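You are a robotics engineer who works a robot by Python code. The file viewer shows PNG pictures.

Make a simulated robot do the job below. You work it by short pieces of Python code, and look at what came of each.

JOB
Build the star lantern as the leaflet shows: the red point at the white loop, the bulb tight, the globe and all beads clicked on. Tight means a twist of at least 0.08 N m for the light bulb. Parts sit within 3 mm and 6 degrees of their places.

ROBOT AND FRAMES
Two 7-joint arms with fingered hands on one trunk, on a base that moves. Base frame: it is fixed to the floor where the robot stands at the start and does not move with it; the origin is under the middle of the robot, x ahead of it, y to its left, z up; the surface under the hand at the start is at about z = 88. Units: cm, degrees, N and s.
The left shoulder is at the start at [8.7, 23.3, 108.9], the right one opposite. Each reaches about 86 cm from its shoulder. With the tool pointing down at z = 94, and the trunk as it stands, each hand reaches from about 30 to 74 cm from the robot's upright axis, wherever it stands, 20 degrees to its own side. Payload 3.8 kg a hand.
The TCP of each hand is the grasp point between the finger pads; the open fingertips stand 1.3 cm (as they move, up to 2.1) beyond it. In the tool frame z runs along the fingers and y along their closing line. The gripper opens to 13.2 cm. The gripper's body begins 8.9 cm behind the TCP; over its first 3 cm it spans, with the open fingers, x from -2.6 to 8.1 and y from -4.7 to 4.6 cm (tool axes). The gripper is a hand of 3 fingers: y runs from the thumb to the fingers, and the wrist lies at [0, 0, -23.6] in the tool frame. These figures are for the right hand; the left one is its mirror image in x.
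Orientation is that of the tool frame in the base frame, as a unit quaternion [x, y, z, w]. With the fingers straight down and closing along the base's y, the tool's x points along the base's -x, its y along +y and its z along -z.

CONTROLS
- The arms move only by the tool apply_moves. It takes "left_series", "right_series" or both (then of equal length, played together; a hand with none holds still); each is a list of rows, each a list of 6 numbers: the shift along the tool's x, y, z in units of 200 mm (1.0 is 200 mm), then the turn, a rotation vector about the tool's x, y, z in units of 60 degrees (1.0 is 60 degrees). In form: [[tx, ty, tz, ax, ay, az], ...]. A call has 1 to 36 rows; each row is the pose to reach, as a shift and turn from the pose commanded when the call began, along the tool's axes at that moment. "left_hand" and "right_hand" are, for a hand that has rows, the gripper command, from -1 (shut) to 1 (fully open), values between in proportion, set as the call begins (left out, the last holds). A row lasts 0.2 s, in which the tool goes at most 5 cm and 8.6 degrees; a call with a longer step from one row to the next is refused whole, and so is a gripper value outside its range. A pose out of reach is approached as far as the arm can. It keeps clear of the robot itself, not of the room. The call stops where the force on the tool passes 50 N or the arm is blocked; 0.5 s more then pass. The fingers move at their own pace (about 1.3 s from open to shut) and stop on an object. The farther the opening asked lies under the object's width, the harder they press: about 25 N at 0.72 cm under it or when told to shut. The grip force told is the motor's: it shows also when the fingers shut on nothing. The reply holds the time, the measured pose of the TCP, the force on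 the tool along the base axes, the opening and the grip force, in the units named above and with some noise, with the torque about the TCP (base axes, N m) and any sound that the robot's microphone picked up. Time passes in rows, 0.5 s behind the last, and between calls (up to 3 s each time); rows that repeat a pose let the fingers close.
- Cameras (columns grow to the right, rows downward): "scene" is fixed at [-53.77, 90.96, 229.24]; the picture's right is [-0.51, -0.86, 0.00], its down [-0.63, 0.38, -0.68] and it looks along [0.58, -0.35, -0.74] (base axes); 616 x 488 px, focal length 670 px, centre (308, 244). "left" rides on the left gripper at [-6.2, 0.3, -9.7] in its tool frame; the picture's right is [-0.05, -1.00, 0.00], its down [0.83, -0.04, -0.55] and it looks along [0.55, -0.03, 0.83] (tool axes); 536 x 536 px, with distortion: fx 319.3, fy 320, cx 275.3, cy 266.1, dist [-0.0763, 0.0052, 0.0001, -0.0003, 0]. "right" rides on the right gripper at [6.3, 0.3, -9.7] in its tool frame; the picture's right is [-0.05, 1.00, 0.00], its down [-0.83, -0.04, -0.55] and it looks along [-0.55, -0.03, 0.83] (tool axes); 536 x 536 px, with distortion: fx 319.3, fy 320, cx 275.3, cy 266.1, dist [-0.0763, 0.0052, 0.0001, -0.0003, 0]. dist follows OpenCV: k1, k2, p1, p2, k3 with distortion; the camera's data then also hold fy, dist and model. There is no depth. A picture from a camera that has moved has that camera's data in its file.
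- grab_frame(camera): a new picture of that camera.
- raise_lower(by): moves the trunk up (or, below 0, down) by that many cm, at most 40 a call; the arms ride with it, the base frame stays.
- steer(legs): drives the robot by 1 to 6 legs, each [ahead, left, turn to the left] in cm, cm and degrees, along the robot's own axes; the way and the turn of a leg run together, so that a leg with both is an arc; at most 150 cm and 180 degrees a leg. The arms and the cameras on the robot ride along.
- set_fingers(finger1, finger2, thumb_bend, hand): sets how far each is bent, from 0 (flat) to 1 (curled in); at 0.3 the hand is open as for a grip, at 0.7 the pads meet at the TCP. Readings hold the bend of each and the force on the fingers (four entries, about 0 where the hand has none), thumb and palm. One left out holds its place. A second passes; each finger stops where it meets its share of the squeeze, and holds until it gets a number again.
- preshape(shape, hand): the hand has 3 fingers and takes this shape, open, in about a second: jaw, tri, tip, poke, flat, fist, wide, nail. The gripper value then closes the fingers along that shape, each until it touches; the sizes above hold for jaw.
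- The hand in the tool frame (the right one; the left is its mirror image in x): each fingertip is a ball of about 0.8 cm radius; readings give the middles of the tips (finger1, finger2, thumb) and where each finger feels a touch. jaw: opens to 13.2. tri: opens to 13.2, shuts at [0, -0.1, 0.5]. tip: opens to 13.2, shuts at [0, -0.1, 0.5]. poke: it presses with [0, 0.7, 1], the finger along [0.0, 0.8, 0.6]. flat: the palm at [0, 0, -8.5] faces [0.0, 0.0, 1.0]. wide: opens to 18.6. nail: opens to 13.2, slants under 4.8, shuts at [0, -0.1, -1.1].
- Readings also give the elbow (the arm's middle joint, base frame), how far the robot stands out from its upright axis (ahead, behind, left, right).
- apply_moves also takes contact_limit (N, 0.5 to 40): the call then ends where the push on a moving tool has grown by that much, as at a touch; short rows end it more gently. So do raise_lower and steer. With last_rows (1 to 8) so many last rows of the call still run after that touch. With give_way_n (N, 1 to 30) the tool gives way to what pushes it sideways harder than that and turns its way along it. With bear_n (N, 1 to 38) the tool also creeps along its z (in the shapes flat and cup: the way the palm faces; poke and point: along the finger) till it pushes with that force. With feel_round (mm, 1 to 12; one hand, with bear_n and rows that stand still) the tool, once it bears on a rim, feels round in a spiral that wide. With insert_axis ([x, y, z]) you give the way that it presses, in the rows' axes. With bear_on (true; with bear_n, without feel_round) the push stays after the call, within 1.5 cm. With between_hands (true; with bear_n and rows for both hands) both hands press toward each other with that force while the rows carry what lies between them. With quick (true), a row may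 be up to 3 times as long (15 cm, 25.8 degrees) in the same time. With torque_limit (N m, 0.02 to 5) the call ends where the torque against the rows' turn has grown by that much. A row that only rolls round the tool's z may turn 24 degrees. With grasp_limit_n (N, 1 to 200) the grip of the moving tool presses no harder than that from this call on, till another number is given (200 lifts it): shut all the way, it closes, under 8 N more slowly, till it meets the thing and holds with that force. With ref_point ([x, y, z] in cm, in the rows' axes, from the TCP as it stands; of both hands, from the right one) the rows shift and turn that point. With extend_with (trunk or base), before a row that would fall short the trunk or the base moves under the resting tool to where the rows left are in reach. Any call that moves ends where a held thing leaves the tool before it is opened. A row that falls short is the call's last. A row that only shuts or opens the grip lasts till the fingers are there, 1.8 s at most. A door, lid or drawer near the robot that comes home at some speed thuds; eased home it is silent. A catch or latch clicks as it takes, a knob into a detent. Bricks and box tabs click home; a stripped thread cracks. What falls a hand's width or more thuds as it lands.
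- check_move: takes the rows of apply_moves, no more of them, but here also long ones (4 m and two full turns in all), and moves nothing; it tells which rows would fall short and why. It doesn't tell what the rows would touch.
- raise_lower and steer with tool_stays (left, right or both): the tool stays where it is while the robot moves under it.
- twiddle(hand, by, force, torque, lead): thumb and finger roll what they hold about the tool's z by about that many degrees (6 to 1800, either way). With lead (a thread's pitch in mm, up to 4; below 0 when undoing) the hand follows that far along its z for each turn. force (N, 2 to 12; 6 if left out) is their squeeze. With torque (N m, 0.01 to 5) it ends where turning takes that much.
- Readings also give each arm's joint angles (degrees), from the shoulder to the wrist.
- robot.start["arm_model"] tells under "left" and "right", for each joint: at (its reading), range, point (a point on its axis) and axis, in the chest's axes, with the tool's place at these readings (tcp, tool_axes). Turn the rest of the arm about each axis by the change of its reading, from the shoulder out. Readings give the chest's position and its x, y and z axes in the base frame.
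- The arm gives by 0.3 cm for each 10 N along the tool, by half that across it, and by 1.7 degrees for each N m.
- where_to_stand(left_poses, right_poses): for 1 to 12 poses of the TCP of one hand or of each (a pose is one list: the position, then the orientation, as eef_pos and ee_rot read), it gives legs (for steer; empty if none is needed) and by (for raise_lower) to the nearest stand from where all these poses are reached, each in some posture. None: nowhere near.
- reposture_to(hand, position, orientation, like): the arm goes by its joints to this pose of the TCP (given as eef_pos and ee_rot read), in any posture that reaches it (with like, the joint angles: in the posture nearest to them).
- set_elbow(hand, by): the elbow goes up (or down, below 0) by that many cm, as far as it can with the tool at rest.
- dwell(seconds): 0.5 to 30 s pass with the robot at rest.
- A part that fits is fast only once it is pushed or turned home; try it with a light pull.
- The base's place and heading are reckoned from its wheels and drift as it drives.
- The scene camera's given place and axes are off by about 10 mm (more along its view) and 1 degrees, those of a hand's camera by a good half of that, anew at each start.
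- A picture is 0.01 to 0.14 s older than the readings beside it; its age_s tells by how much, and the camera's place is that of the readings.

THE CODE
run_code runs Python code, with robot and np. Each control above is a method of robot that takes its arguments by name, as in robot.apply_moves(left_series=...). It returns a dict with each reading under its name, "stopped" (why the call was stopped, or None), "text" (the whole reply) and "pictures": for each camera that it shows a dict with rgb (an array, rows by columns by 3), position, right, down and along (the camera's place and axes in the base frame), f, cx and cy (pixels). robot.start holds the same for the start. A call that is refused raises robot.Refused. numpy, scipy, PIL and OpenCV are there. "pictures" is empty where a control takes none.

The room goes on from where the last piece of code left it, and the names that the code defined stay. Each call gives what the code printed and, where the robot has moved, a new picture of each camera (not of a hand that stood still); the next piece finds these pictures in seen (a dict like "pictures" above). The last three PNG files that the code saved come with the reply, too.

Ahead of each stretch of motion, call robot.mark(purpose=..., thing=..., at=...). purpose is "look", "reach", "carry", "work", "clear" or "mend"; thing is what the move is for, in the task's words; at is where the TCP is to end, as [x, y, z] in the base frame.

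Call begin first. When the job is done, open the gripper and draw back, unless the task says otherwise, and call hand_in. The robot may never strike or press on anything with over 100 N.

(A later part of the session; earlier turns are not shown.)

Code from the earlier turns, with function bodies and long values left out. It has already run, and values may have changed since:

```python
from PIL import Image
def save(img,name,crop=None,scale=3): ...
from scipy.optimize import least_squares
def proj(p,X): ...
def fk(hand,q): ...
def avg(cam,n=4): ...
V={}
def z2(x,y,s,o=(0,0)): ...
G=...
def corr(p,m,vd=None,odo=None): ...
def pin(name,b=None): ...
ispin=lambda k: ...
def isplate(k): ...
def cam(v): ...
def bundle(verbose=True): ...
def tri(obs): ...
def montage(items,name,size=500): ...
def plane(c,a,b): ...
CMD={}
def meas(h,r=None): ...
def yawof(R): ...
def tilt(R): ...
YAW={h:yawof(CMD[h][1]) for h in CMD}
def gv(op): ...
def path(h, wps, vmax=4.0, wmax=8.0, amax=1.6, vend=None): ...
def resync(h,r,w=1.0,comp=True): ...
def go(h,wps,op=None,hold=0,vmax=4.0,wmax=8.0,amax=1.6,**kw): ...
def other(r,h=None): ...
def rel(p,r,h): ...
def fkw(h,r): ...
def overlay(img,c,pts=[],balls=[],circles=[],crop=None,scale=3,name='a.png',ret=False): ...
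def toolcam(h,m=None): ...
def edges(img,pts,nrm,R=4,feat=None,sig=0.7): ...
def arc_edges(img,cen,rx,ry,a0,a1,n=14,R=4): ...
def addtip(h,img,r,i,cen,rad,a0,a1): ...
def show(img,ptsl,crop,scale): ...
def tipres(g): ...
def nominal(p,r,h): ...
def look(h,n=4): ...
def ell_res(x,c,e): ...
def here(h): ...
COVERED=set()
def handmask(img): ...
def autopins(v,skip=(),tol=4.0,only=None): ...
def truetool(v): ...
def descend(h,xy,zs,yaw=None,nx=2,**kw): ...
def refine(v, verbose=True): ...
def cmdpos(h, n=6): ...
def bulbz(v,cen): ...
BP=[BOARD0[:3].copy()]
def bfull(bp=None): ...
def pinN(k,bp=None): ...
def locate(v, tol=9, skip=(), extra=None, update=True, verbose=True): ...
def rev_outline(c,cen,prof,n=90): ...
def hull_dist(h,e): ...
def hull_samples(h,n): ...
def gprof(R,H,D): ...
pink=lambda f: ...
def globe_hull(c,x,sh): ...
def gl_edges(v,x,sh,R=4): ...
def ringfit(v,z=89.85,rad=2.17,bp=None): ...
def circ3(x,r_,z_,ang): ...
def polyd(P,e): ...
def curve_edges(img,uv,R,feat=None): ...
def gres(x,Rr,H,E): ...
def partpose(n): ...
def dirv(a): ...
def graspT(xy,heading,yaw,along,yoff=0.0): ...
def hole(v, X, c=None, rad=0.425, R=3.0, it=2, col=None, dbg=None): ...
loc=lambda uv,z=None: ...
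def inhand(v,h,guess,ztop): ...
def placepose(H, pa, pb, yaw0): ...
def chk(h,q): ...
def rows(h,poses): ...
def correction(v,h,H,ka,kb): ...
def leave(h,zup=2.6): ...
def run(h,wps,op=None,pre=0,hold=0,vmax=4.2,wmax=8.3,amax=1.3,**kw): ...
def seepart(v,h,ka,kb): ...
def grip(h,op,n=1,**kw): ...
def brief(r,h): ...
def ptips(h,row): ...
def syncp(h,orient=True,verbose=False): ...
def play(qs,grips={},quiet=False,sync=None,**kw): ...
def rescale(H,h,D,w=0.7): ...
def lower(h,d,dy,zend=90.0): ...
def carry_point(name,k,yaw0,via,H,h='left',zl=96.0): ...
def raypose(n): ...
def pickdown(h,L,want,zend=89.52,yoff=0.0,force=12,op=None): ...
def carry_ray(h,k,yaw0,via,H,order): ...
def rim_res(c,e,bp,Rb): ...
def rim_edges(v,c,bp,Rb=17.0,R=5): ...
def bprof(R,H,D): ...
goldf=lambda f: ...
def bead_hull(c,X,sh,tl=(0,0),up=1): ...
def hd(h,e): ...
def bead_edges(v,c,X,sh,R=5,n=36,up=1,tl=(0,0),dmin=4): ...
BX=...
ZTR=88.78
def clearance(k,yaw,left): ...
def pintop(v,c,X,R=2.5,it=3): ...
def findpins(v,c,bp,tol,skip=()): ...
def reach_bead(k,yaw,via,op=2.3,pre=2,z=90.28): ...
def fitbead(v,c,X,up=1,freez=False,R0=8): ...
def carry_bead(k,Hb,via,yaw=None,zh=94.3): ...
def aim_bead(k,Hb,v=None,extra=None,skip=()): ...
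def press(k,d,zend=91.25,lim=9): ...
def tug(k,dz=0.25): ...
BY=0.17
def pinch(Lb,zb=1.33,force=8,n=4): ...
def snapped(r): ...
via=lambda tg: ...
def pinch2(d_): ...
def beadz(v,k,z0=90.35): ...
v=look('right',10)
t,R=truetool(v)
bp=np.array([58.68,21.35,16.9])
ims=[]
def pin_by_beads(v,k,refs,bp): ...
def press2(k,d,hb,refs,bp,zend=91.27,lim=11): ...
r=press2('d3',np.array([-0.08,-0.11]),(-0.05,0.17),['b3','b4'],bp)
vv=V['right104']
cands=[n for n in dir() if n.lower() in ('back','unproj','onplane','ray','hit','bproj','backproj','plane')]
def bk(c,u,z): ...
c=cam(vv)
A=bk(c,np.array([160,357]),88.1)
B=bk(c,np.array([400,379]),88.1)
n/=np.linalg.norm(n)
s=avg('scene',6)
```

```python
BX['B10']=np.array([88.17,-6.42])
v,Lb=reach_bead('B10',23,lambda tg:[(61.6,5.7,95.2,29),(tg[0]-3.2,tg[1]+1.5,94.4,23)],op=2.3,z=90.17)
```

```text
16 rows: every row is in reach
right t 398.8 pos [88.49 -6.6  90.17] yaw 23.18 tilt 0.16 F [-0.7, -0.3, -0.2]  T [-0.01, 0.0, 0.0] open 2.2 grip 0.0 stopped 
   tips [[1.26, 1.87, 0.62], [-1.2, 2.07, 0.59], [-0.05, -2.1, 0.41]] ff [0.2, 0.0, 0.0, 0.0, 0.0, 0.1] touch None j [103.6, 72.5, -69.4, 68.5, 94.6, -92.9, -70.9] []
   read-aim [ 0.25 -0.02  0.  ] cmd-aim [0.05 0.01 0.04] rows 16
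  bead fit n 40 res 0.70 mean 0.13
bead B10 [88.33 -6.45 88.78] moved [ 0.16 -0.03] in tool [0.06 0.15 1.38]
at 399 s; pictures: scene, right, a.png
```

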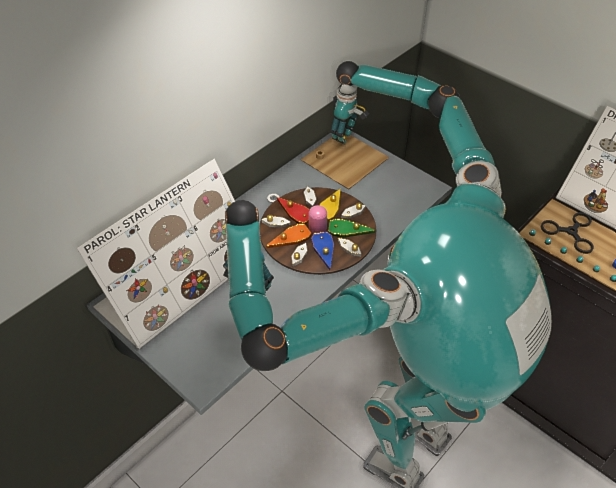

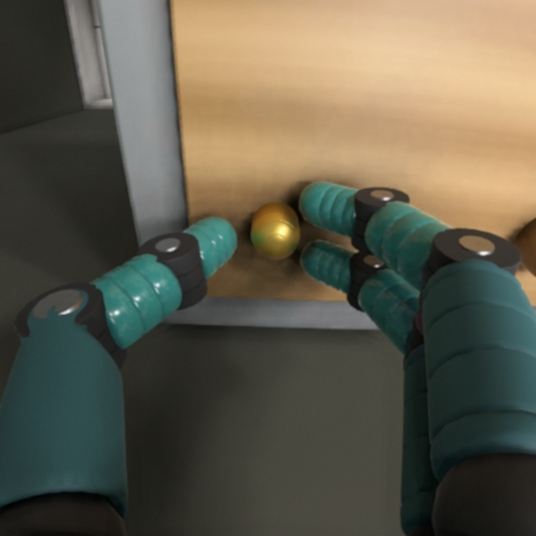

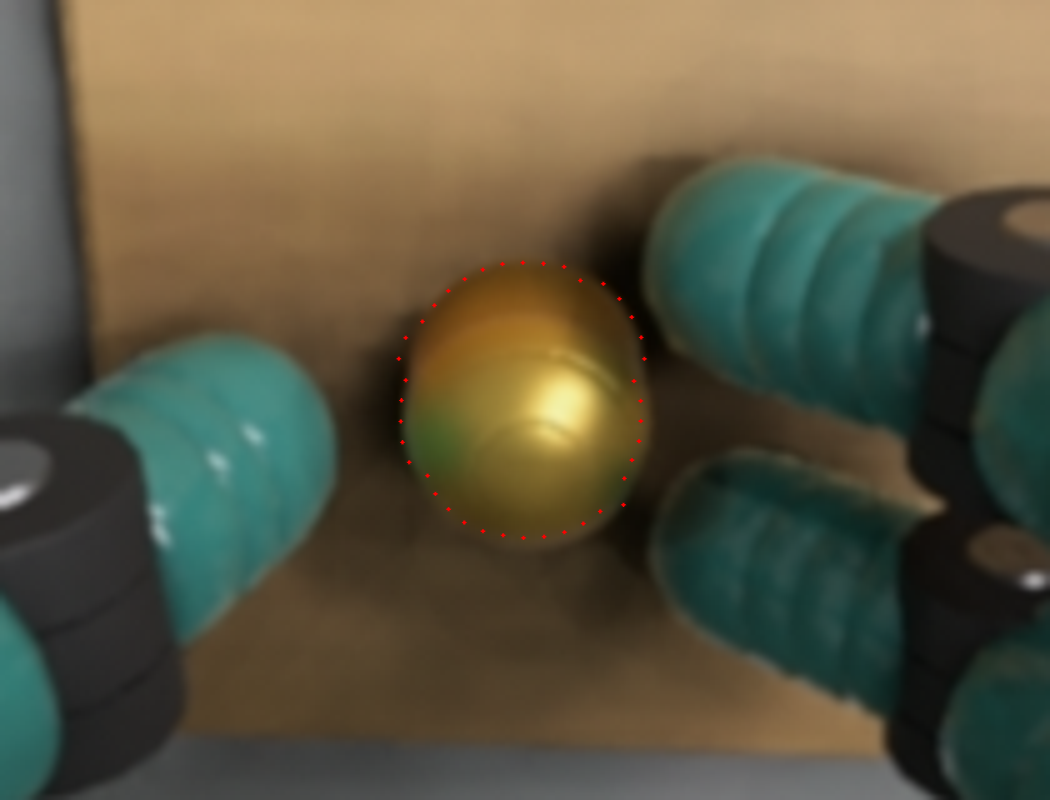

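```python
r=grip('right',0,n=2,grasp_limit_n=8)
v=look('right'); t,R=truetool(v); z=t[2]-ZTR
Hb,e=fitbead(v,toolcam('right'),[0,BY,z],up=-1,R0=6); print('in hand',Hb)
Image.fromarray(show(v['p']['rgb'],[e],(190,160,360,300),5)).save('b.png')
```

```text
right t 400.1 pos [88.48 -6.61 90.18] yaw 23.18 tilt 0.16 F [0.0, 0.4, 0.1] [-0.12, 0.26, -0.03] T [0.0, 0.02, 0.01] open 0.88 grip 7.5 stopped 
   tips [[1.26, 1.08, 0.51], [-1.2, 1.08, 0.53], [0.01, -1.34, 0.41]] ff [3.3, 4.2, 0.1, 0.1, 6.5, 0.0] touch [[0.65, 0.81, 0.42], [-0.74, 0.82, 0.47], [0.1, -0.7, 0.48]] j [103.6, 72.5, -69.4, 68.6, 94.6, -92.9, -70.8] []
  bead fit n 18 res 0.84 mean 0.54
in hand [0.01 0.07 1.39]
at 400 s; pictures: scene, right, b.png
```

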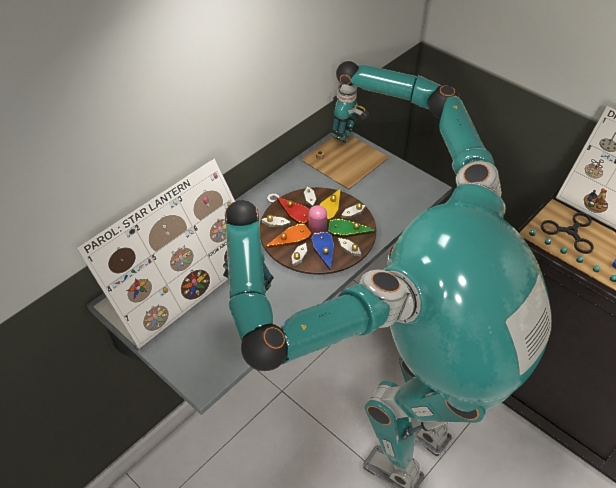

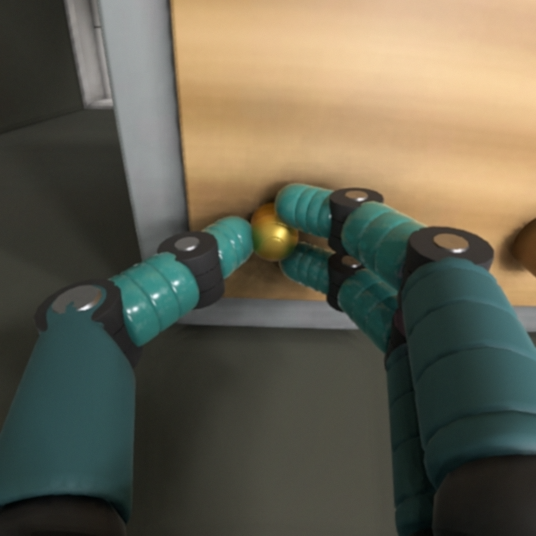

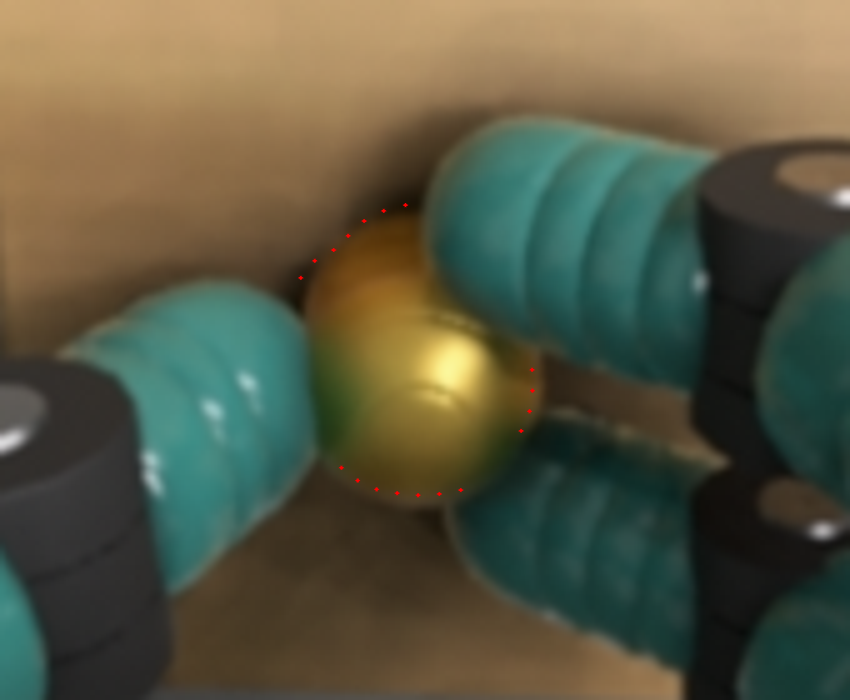

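```python
vh,Hb,d=carry_bead('d4',np.array([-0.02,0.1,1.39]),lambda xy,yw:[(86.3,-3.7,94.9,23),(xy[0]+1.6,xy[1]-2.2,95.1,yw)],yaw=23)
bp=BP[0].copy(); vb=look('right',6); L,R=pin_by_beads(vb,'d4',['b4','b0'],bp); print('pin in tool by beads',L,'correction',R.apply([L[0]-Hb[0],L[1]-Hb[1],0])[:2])
```

```text
14 rows: every row is in reach
right t 403.1 pos [71.86 16.81 94.37] yaw 23.18 tilt 0.16 F [0.8, -0.1, -0.2]  T [-0.02, 0.01, 0.01] open 0.9 grip 8.0 stopped 
   tips [[1.26, 1.08, 0.51], [-1.2, 1.08, 0.53], [0.05, -1.24, 0.4]] ff [3.6, 4.7, 0.1, 0.1, 6.4, 0.1] touch [[0.67, 0.83, 0.41], [-0.6, 0.82, 0.51], [0.14, -0.76, 0.48]] j [114.2, 52.1, -68.0, 89.0, 96.6, -97.8, -27.8] []
   read-aim [0.16 0.09 0.07] cmd-aim [0.03 0.01 0.01] rows 14
  bead fit n 16 res 0.62 mean 0.24
in hand [-0.06  0.12  1.39] was [-0.02  0.1   1.39]
right112 pins ['a0'] board [58.54 21.29 16.91] moved [-0.09 -0.04 -0.01] vd [ 0.  0. -0.] rms 0.01 []
correction [-0.23 -0.17] tool z 94.35 tilt 0.12 true-cmd [0.07 0.08 0.03]
  bead fit n 7 res 0.26 mean 0.07
b4 seen - nominal [ 0.01 -0.11]
  bead fit n 35 res 0.55 mean -0.09
b0 seen - nominal [-0.01 -0.07]
pin in tool by beads [ 0.2  -0.03  3.19] correction [-0.18 -0.24]
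at 403 s; pictures: scene, right, a.png
```

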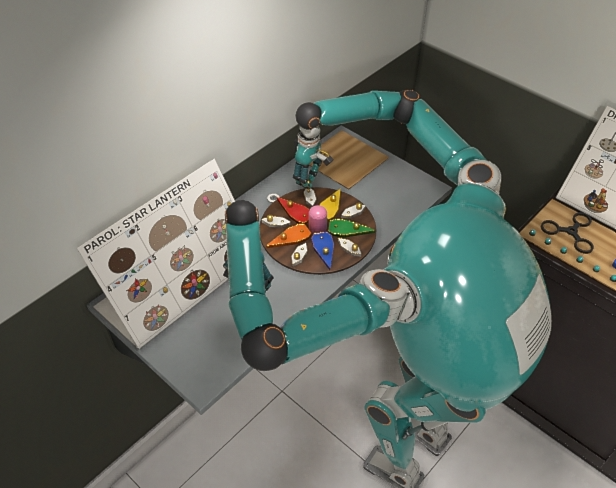

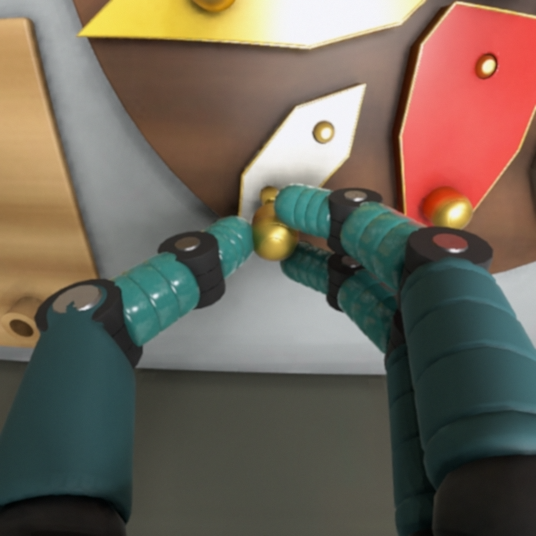

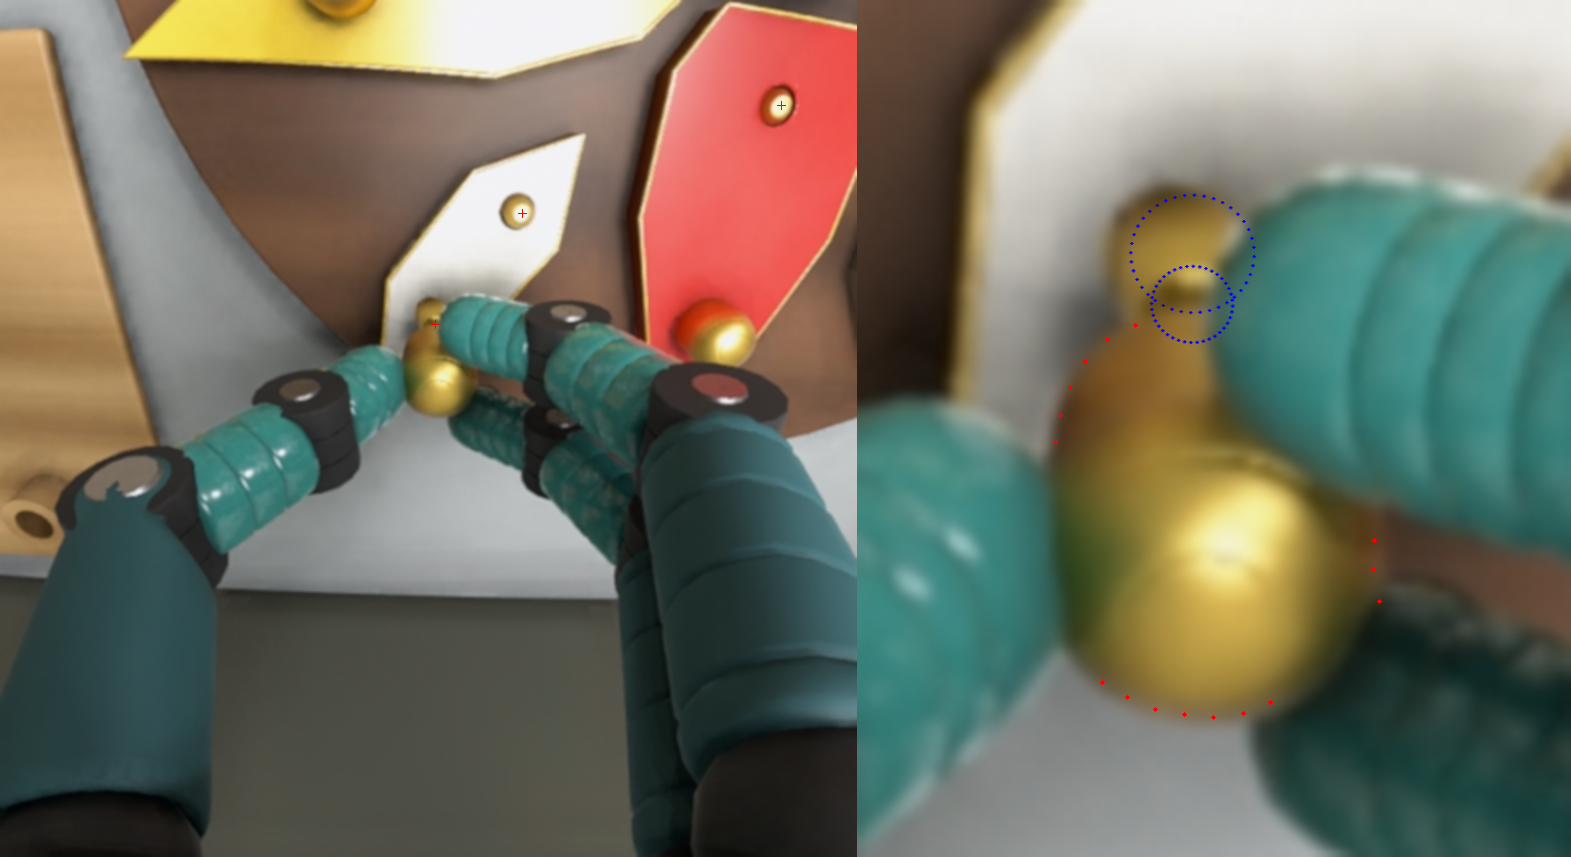

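```python
h='right'; z0=CMD[h][0][2]; P=pinN('d4')
robot.mark(purpose="work",thing="bead",at=[float(P[0]),float(P[1]),91.7])
descend(h,CMD[h][0][:2]+np.array([-0.17,-0.24]),[z0-0.3,z0-0.85,z0-1.3,92.85])
v2=look(h,8); G['vd'][v2['name']]=np.zeros(6)
bp2=bp+np.array([0,-0.09,0]); ims=[]
for vv in (vb,v2):
    c=cam(vv); t,R=truetool(vv); row=[]; print('pin in tool',R.inv().apply(pinN('d4',bp2)-t))
    for k in ['c4','a0','d4']:
        P=pinN(k,bp2); u=proj(c,P)[0].astype(int)
        row.append(overlay(vv['p']['rgb'],c,circles=[(P,0.25),(np.r_[P[:2],90.31],0.45)],crop=(u[0]-20,u[1]-20,u[0]+20,u[1]+20),scale=12,ret=True))
    ims.append(np.hstack(row))
Image.fromarray(np.vstack(ims)).save('a.png')
```

```text
right t 404.2 pos [71.59 16.51 92.75] yaw 23.18 tilt 0.26 F [0.4, -0.3, 0.5]  T [0.01, 0.0, -0.01] open 0.89 grip 5.5 stopped 
   tips [[1.26, 1.08, 0.51], [-1.2, 1.08, 0.53], [0.0, -1.42, 0.35]] ff [2.5, 4.1, 0.0, 0.1, 4.8, 0.0] touch [[0.67, 0.77, 0.41], [-0.66, 0.8, 0.48], [0.12, -0.69, 0.52]] j [115.5, 53.5, -70.6, 91.0, 97.6, -95.5, -27.1] []
   read-aim [ 0.03  0.02 -0.1 ] cmd-aim [-0.02  0.02 -0.02] rows 4
pin in tool [ 0.19 -0.03  3.19]
pin in tool [-0.11  0.17  1.61]
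at 404 s; pictures: scene, right, a.png
```

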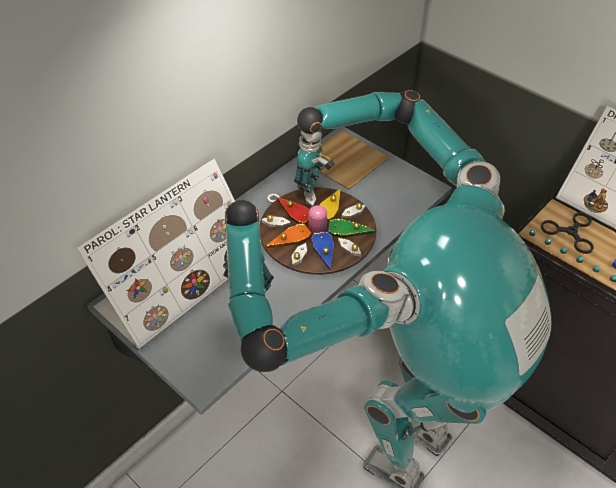

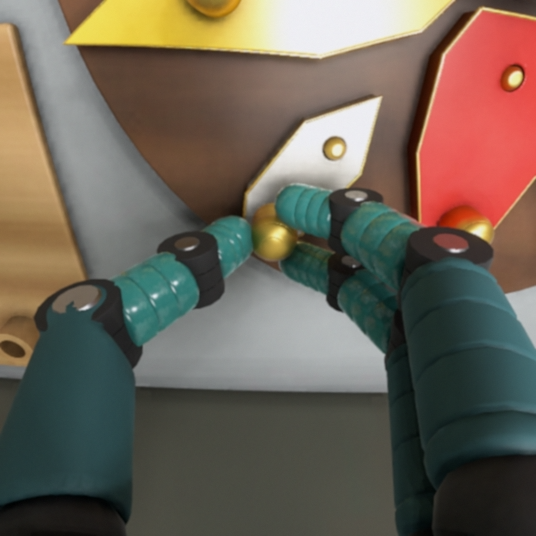

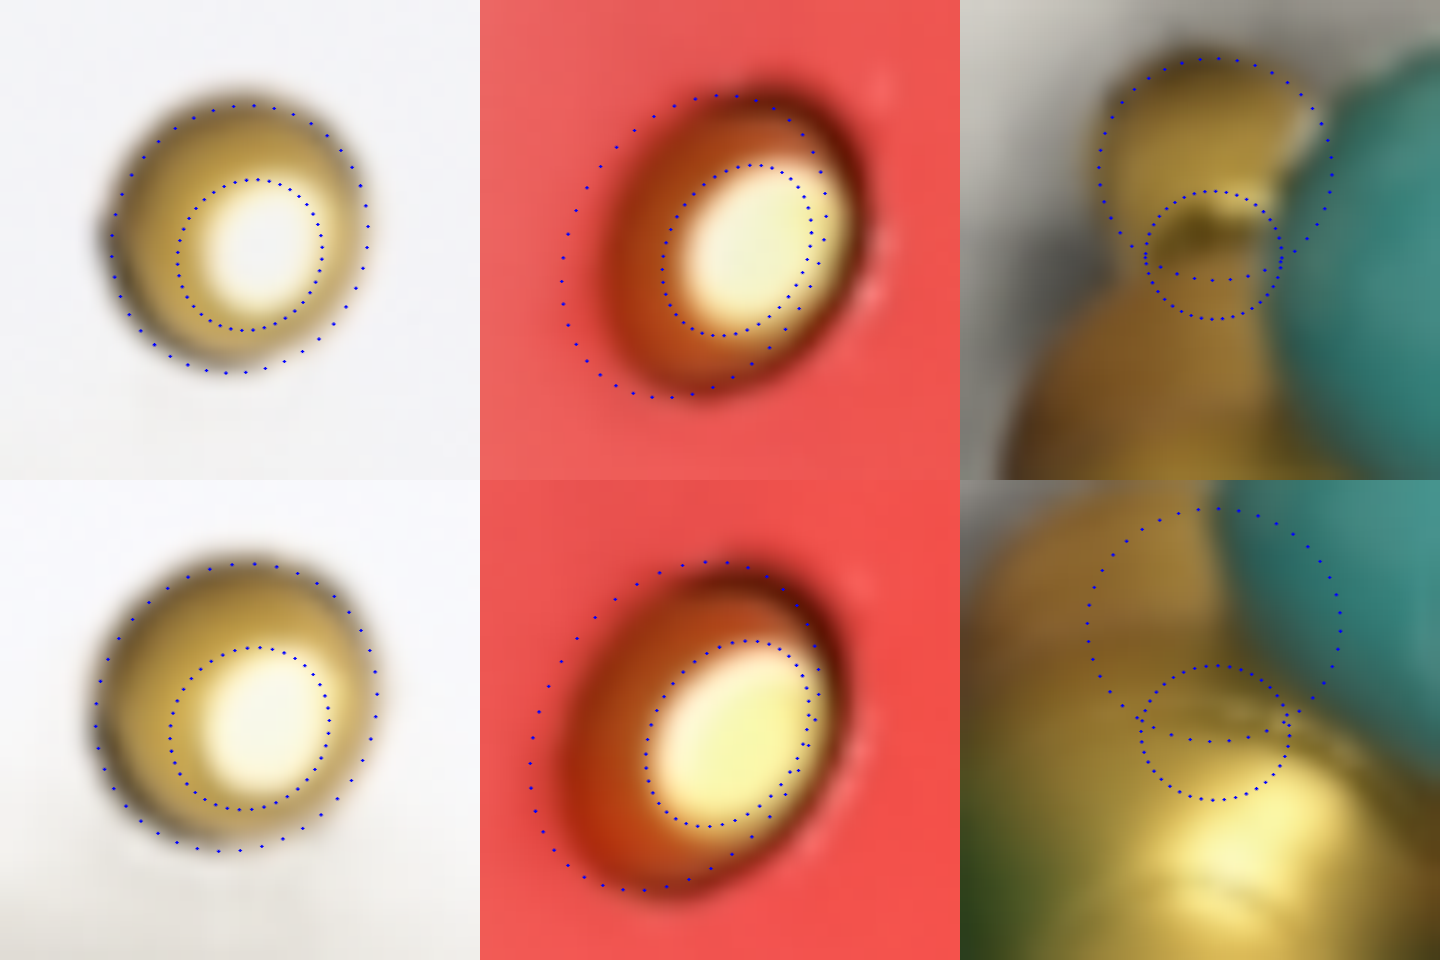

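```python
r=descend(h,CMD[h][0][:2]+np.array([0.01,0.03]),[92.65,92.4,92.17]+list(np.arange(92.0,91.3,-0.135)),contact_limit=11)
v=look(h); save(v['p']['rgb'],'a.png',(170,140,380,320),5)
if snapped(r): print('pull',tug('d4',0.22))
```

```text
right t 406.3 pos [71.66 16.58 91.71] yaw 23.07 tilt 0.41 F [3.2, 2.2, 5.3]  T [0.06, -0.02, -0.02] open 0.89 grip 8.1 stopped 
   tips [[1.26, 1.08, 0.51], [-1.2, 1.08, 0.53], [-0.03, -1.32, 0.31]] ff [4.3, 7.6, 0.0, 0.0, 7.7, 0.1] touch [[1.01, 0.76, 0.83], [-0.63, 0.72, 0.62], [0.12, -0.77, 0.3]] j [114.2, 53.3, -70.9, 91.4, 96.4, -94.3, -26.9] ['heard: snap']
   read-aim [0.11 0.04 0.39] cmd-aim [-0.02  0.   -0.01] rows 9
right t 407.2 pos [71.42 16.45 91.82] yaw 23.07 tilt 0.11 F [2.8, -1.3, -3.5] [1.93, -0.3, -3.54] T [-0.01, -0.03, -0.01] open 0.84 grip 8.5 stopped 
   tips [[1.26, 1.08, 0.51], [-1.22, 1.15, 0.57], [0.04, -1.32, 0.37]] ff [2.9, 5.1, 0.0, 0.0, 6.2, 0.0] touch [[0.73, 0.75, 0.53], [-0.78, 0.7, 0.58], [0.0, -0.72, 0.48]] j [114.5, 53.2, -70.8, 91.2, 96.7, -94.8, -26.9] []
   read-aim [-0.11 -0.1  -0.16] cmd-aim [ 0.02 -0.01  0.  ] rows 4
pull -3.54
at 407 s; pictures: scene, right, a.png
```

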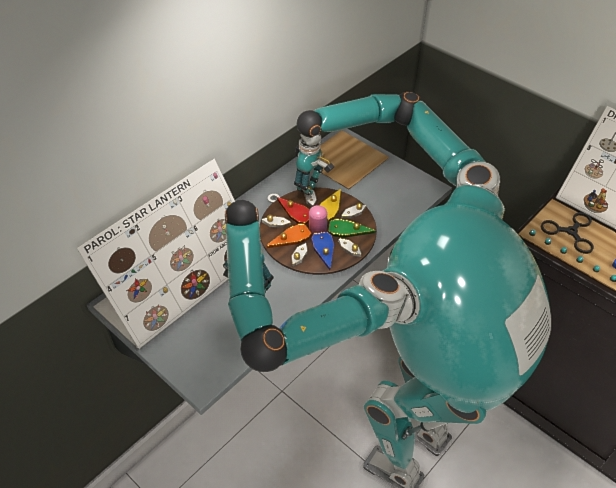

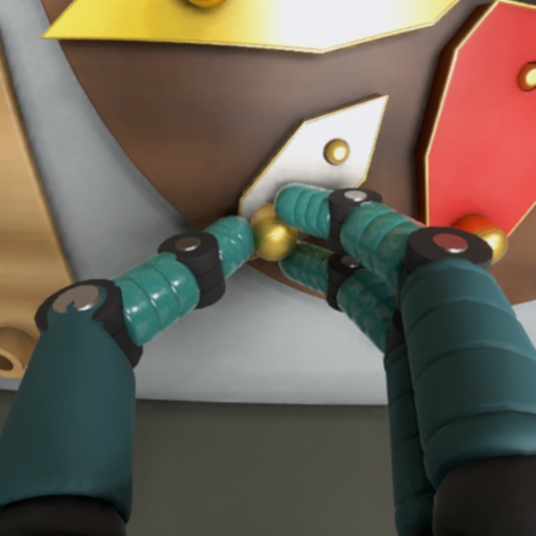

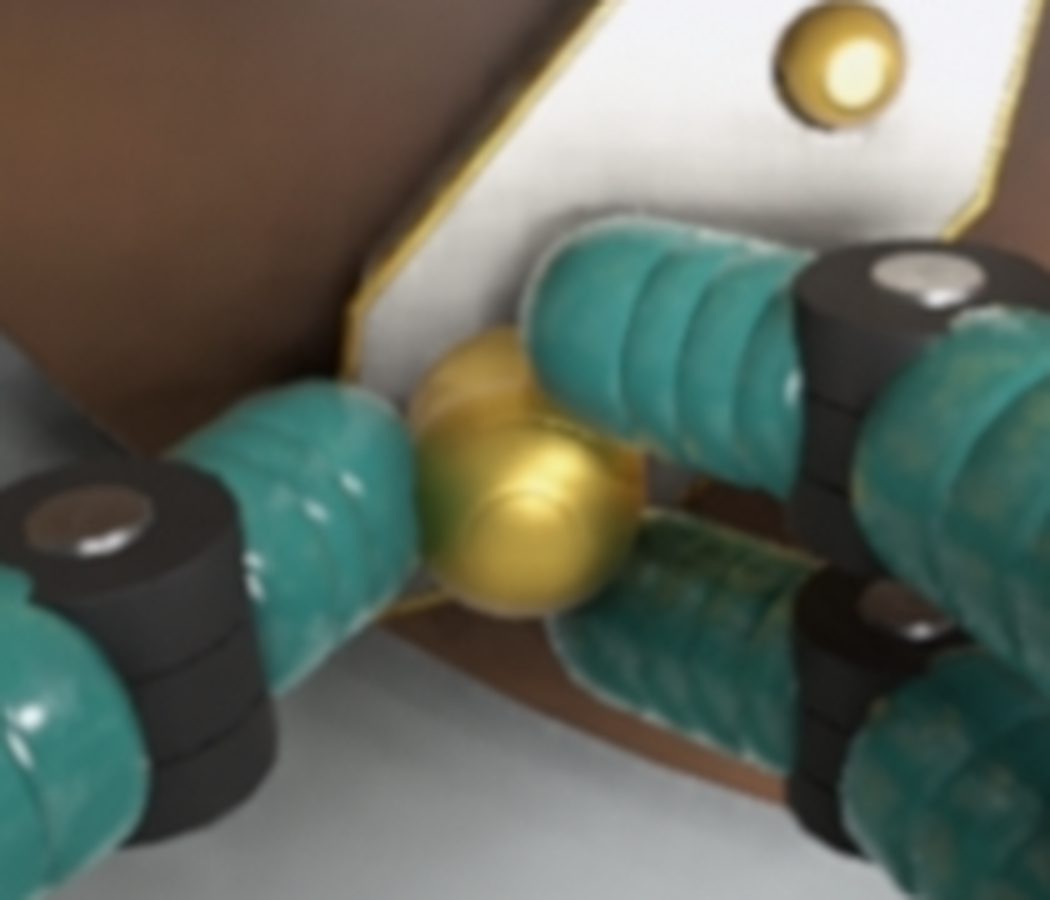

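```python
COVERED.add('d4')
p=CMD['right'][0].copy(); y0=YAW['right']; end=(60.0,-8.0,104.0,32)
q1=[np.r_[p,y0]]*2+[np.r_[p[:2],p[2]+dz,y0] for dz in (0.8,2.2,4.0)]
robot.mark(purpose="clear",thing="star lantern",at=list(end[:3]))
assert chk('right',q1)
r=play({'right':q1},{'right':gv(2.6)},quiet=True)
p=CMD['right'][0].copy()
q2=path('right',[(p[0]-0.5,p[1]-1.2,99.5,y0),(p[0]-4,p[1]-9,103.0,26),end],4.2,8.3,1.2)
assert chk('right',q2)
ql=[np.array(here('left'))]*len(q2)
r=play({'right':q2,'left':ql},{'right':1.0,'left':1.0})
s=avg('scene',8); save(s['rgb'],'a.png',(245,165,395,290),8)
vl=look('left',8); save(vl['p']['rgb'],'b.png',(120,320,420,520),5)
vr=look('right',8)
```

```text
5 rows: every row is in reach
12 rows: every row is in reach
right t 413.1 pos [ 59.92  -8.08 104.05] yaw 31.80 tilt 0.16 F [0.1, -0.6, -0.5]  T [-0.02, 0.0, -0.01] open 13.18 grip 0.1 stopped 
   tips [[1.23, 7.49, 0.55], [-1.27, 7.43, 0.48], [-0.03, -7.51, 0.39]] ff [0.1, 0.1, 0.0, 0.1, 0.0, 0.0] touch None j [117.8, 101.8, -56.4, 129.3, 123.4, -103.5, -38.3] []
   read-aim [-0.08 -0.08  0.05] cmd-aim [ 0.01 -0.05  0.03] rows 12
left t 413.1 pos [ 40.07  52.02 102.18] yaw 120.00 tilt 0.26 F [-0.6, -0.4, 0.1]  T [0.01, -0.01, 0.01] open 13.22 grip 0.1 stopped 
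   tips [[-1.17, 7.44, 0.47], [1.24, 7.45, 0.49], [0.01, -7.64, 0.48]] ff [0.1, 0.0, 0.1, 0.0, 0.1, 0.0] touch None j [119.1, 105.7, -67.8, 121.0, -64.3, 101.4, 53.8] []
   read-aim [0.04 0.03 0.1 ] cmd-aim [-0.01  0.05  0.09] rows 12
at 413 s; pictures: scene, right, left, a.png, b.png
```

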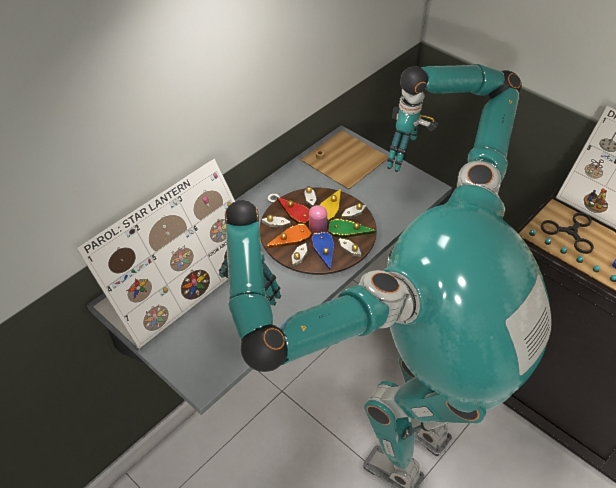

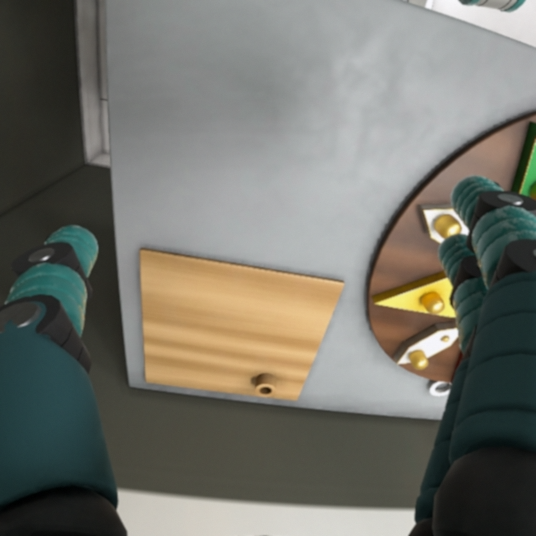

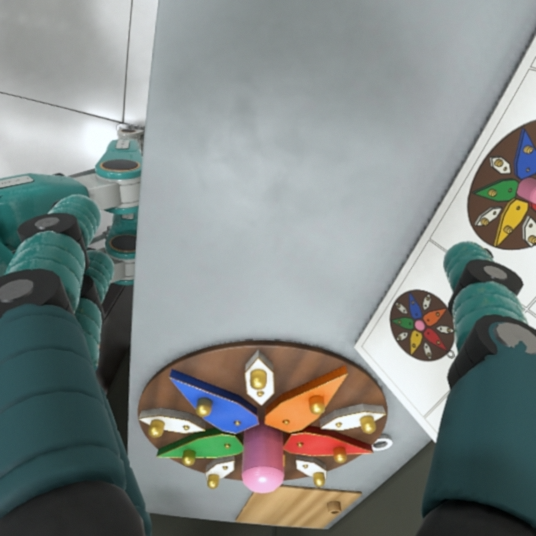

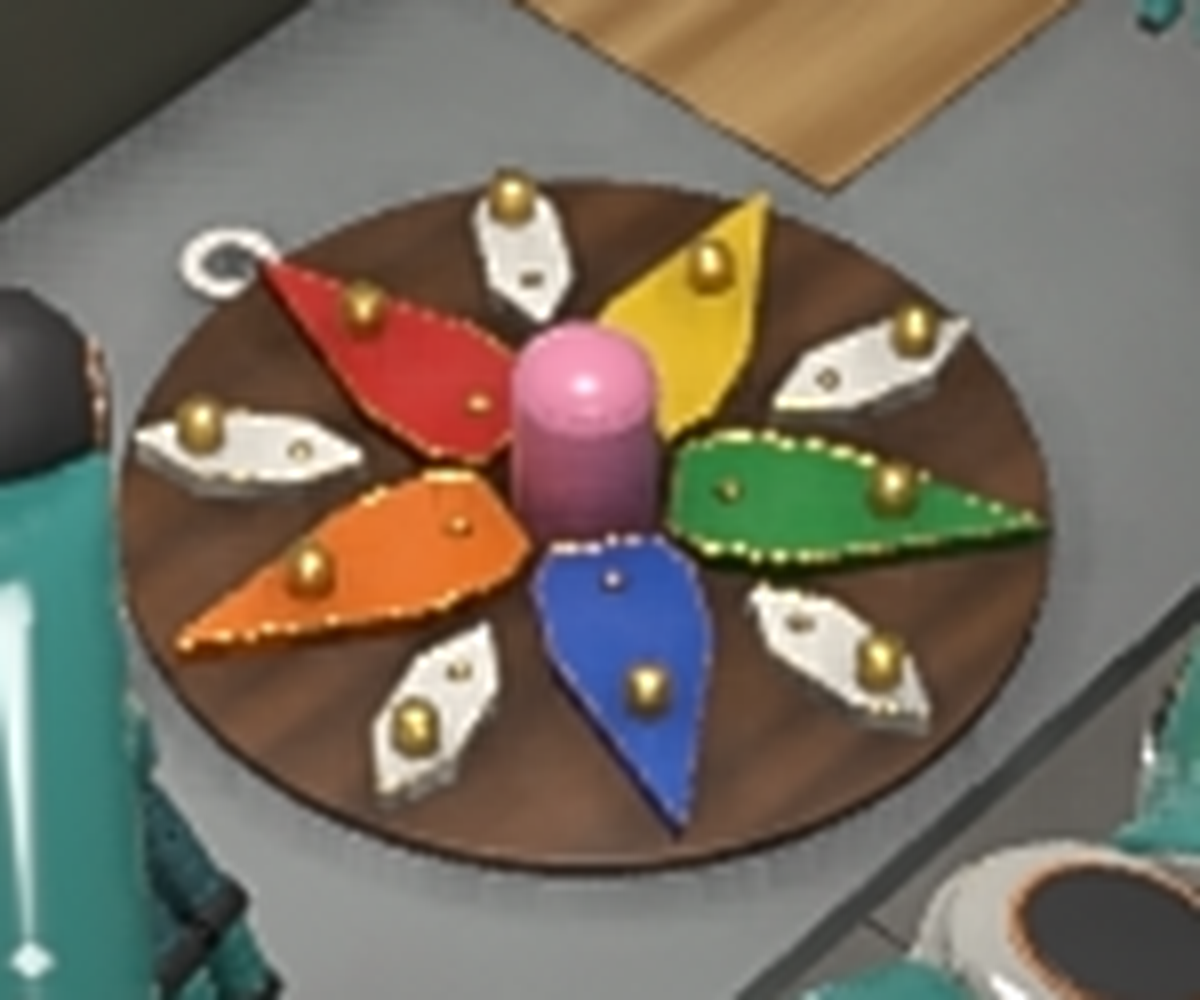

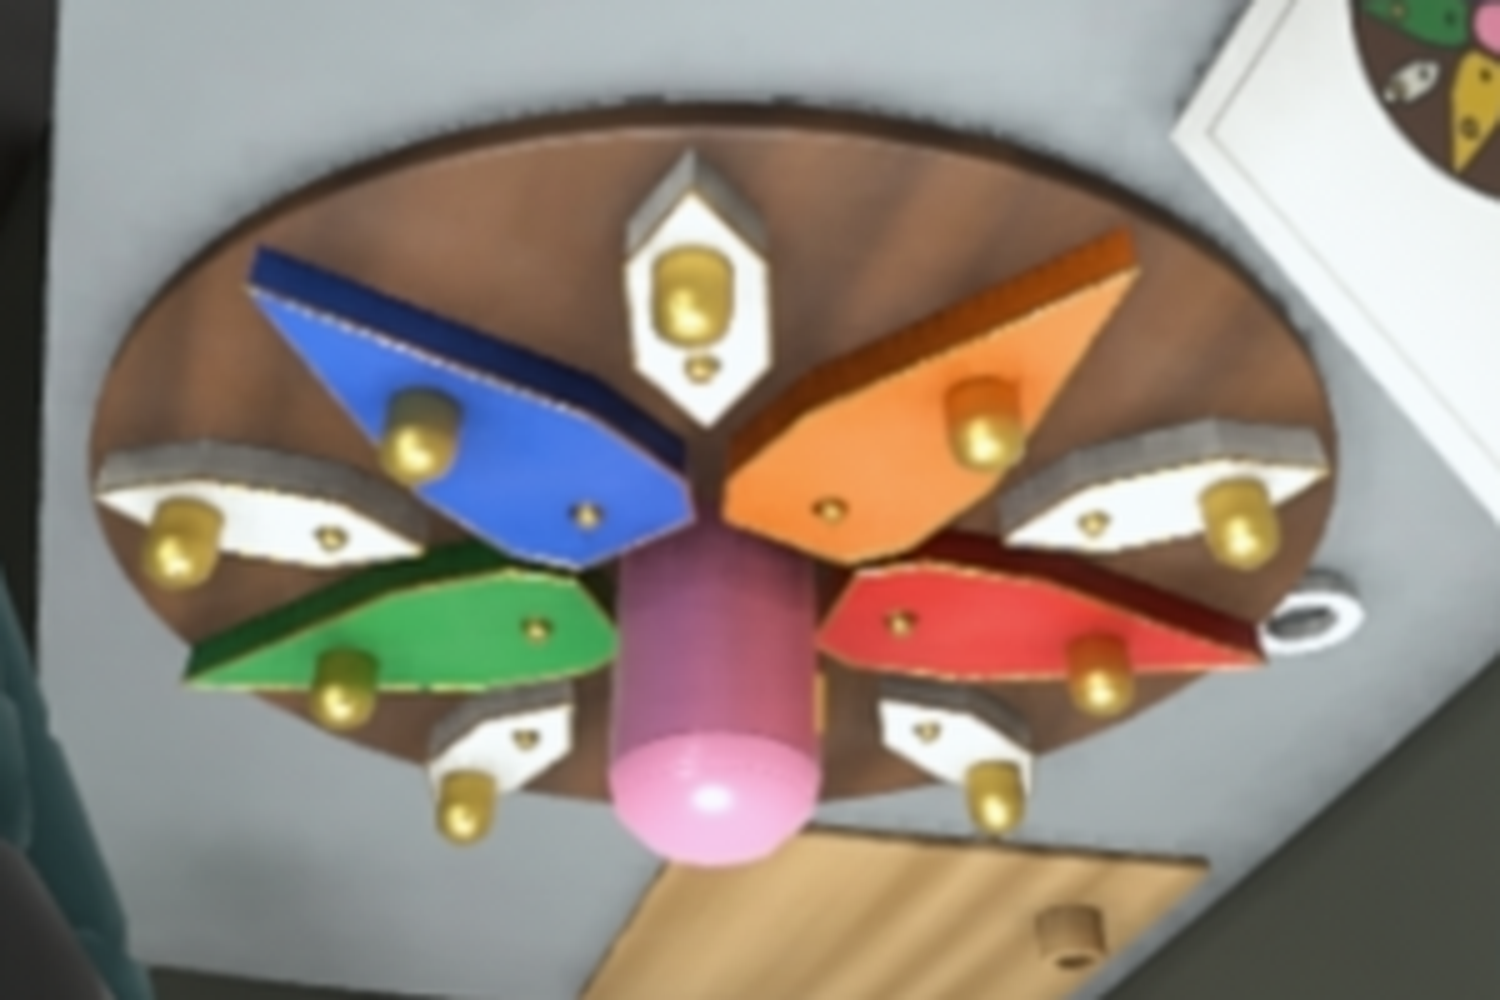

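```python
bp=locate(vl,tol=5,skip=list(COVERED),update=False)
ims=[]
for k in ['b0','b1','b2','b3','d0','d1','d2','d3','d4']:
    z,n,res,e=beadz(vl,k,90.46); print(k,'z %.2f n %d res %.2f'%(z,n,res))
    u=proj(cam(vl),pinN(k,vl['bp']))[0].astype(int)
    ims.append(np.array(Image.fromarray(show(vl['p']['rgb'],[e],(u[0]-20,u[1]-20,u[0]+20,u[1]+20),8))))
ims.append(np.zeros_like(ims[0]))
Image.fromarray(np.vstack([np.hstack(ims[:5]),np.hstack(ims[5:])])).save('a.png')
s0=robot.start['pictures']['scene']['rgb']; Image.fromarray(np.hstack([s0,s['rgb']])).resize((1848,732),Image.BICUBIC).save('b.png')
```

```text
no pins
Traceback (most recent call last):
  File "code152", line 4, in <module>
    z,n,res,e=beadz(vl,k,90.46); print(k,'z %.2f n %d res %.2f'%(z,n,res))
              ~~~~~^^^^^^^^^^^^
  File "code139", line 2, in beadz
    P=pinN(k,v['bp']); c=cam(v); z=z0
             ~^^^^^^
KeyError: 'bp'
at 413 s; pictures: none, as the robot has not moved
```

```python
px=lambda x,y:np.array([120+(x+.5)/5-.5,320+(y+.5)/5-.5])
ex={'c1':px(701,372),'a2':px(588,520),'a1':px(829,514),'c2':px(331,542),'c0':px(1094,526),'a3':px(537,633),'a0':px(901,627),'c3':px(526,742),'c4':px(928,734)}
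bp=locate(vl,tol=5,skip=list(COVERED),extra=ex,update=False)
ims=[]
for k in ['b0','b1','b2','b3','d0','d1','d2','d3','d4']:
    z,n,res,e=beadz(vl,k,90.46); print(k,'z %.2f n %d res %.2f'%(z,n,res))
    u=proj(cam(vl),pinN(k,vl['bp']))[0].astype(int)
    ims.append(np.array(Image.fromarray(show(vl['p']['rgb'],[e],(u[0]-20,u[1]-20,u[0]+20,u[1]+20),8))))
ims.append(np.zeros_like(ims[0]))
Image.fromarray(np.vstack([np.hstack(ims[:5]),np.hstack(ims[5:])])).save('a.png')
s0=robot.start['pictures']['scene']['rgb']; Image.fromarray(np.hstack([s0,s['rgb']])).resize((1848,732),Image.BICUBIC).save('b.png')
```

```text
left116 pins ['c1', 'a2', 'a1', 'c2', 'c0', 'a3', 'a0', 'c3', 'c4'] board [58.46 21.51 16.35] moved [-0.13  0.19 -0.56] vd [ 0.03 -0.06 -0.02] rms 0.27 []
b0 z 90.56 n 40 res 0.78
b1 z 90.40 n 40 res 0.75
b2 z 90.59 n 32 res 0.30
b3 z 90.59 n 40 res 0.57
d0 z 90.54 n 33 res 1.03
d1 z 90.53 n 40 res 0.47
d2 z 90.53 n 40 res 0.99
d3 z 90.54 n 40 res 0.29
d4 z 90.58 n 36 res 0.34
at 413 s; pictures: a.png, b.png
```

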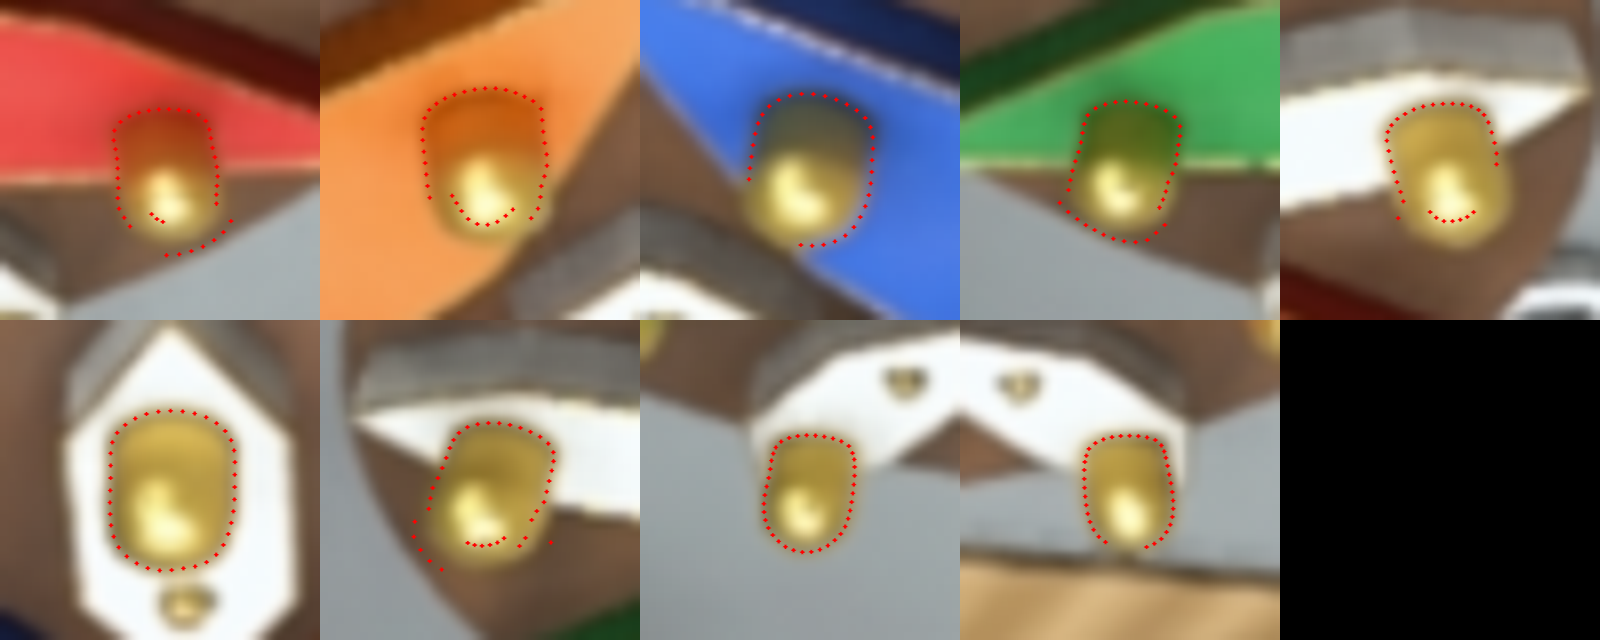

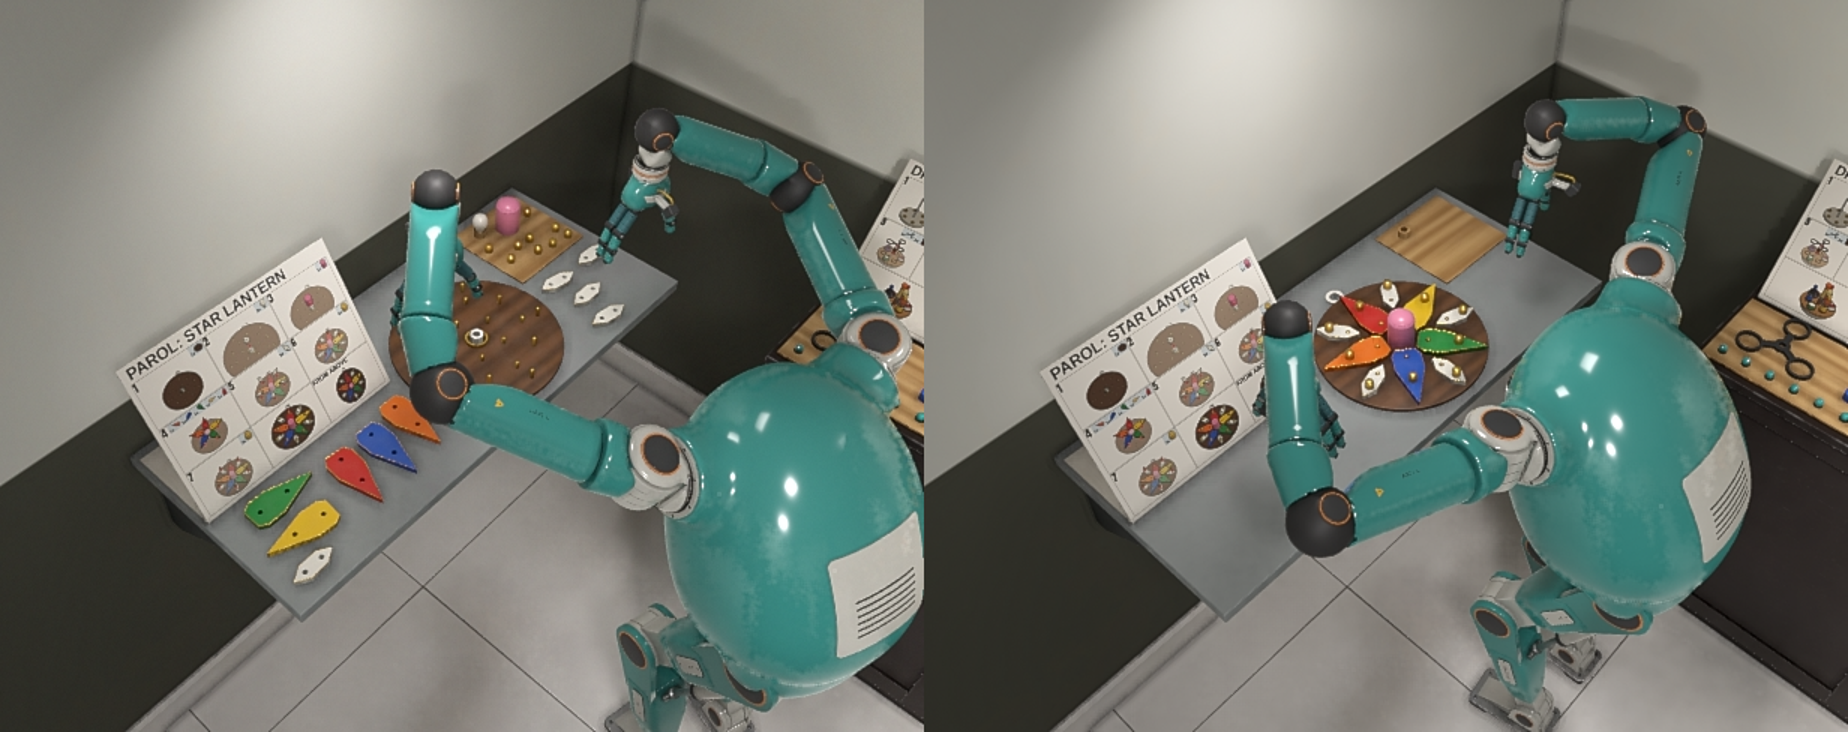

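Request:
hand_in()

```text
Handed in.
```

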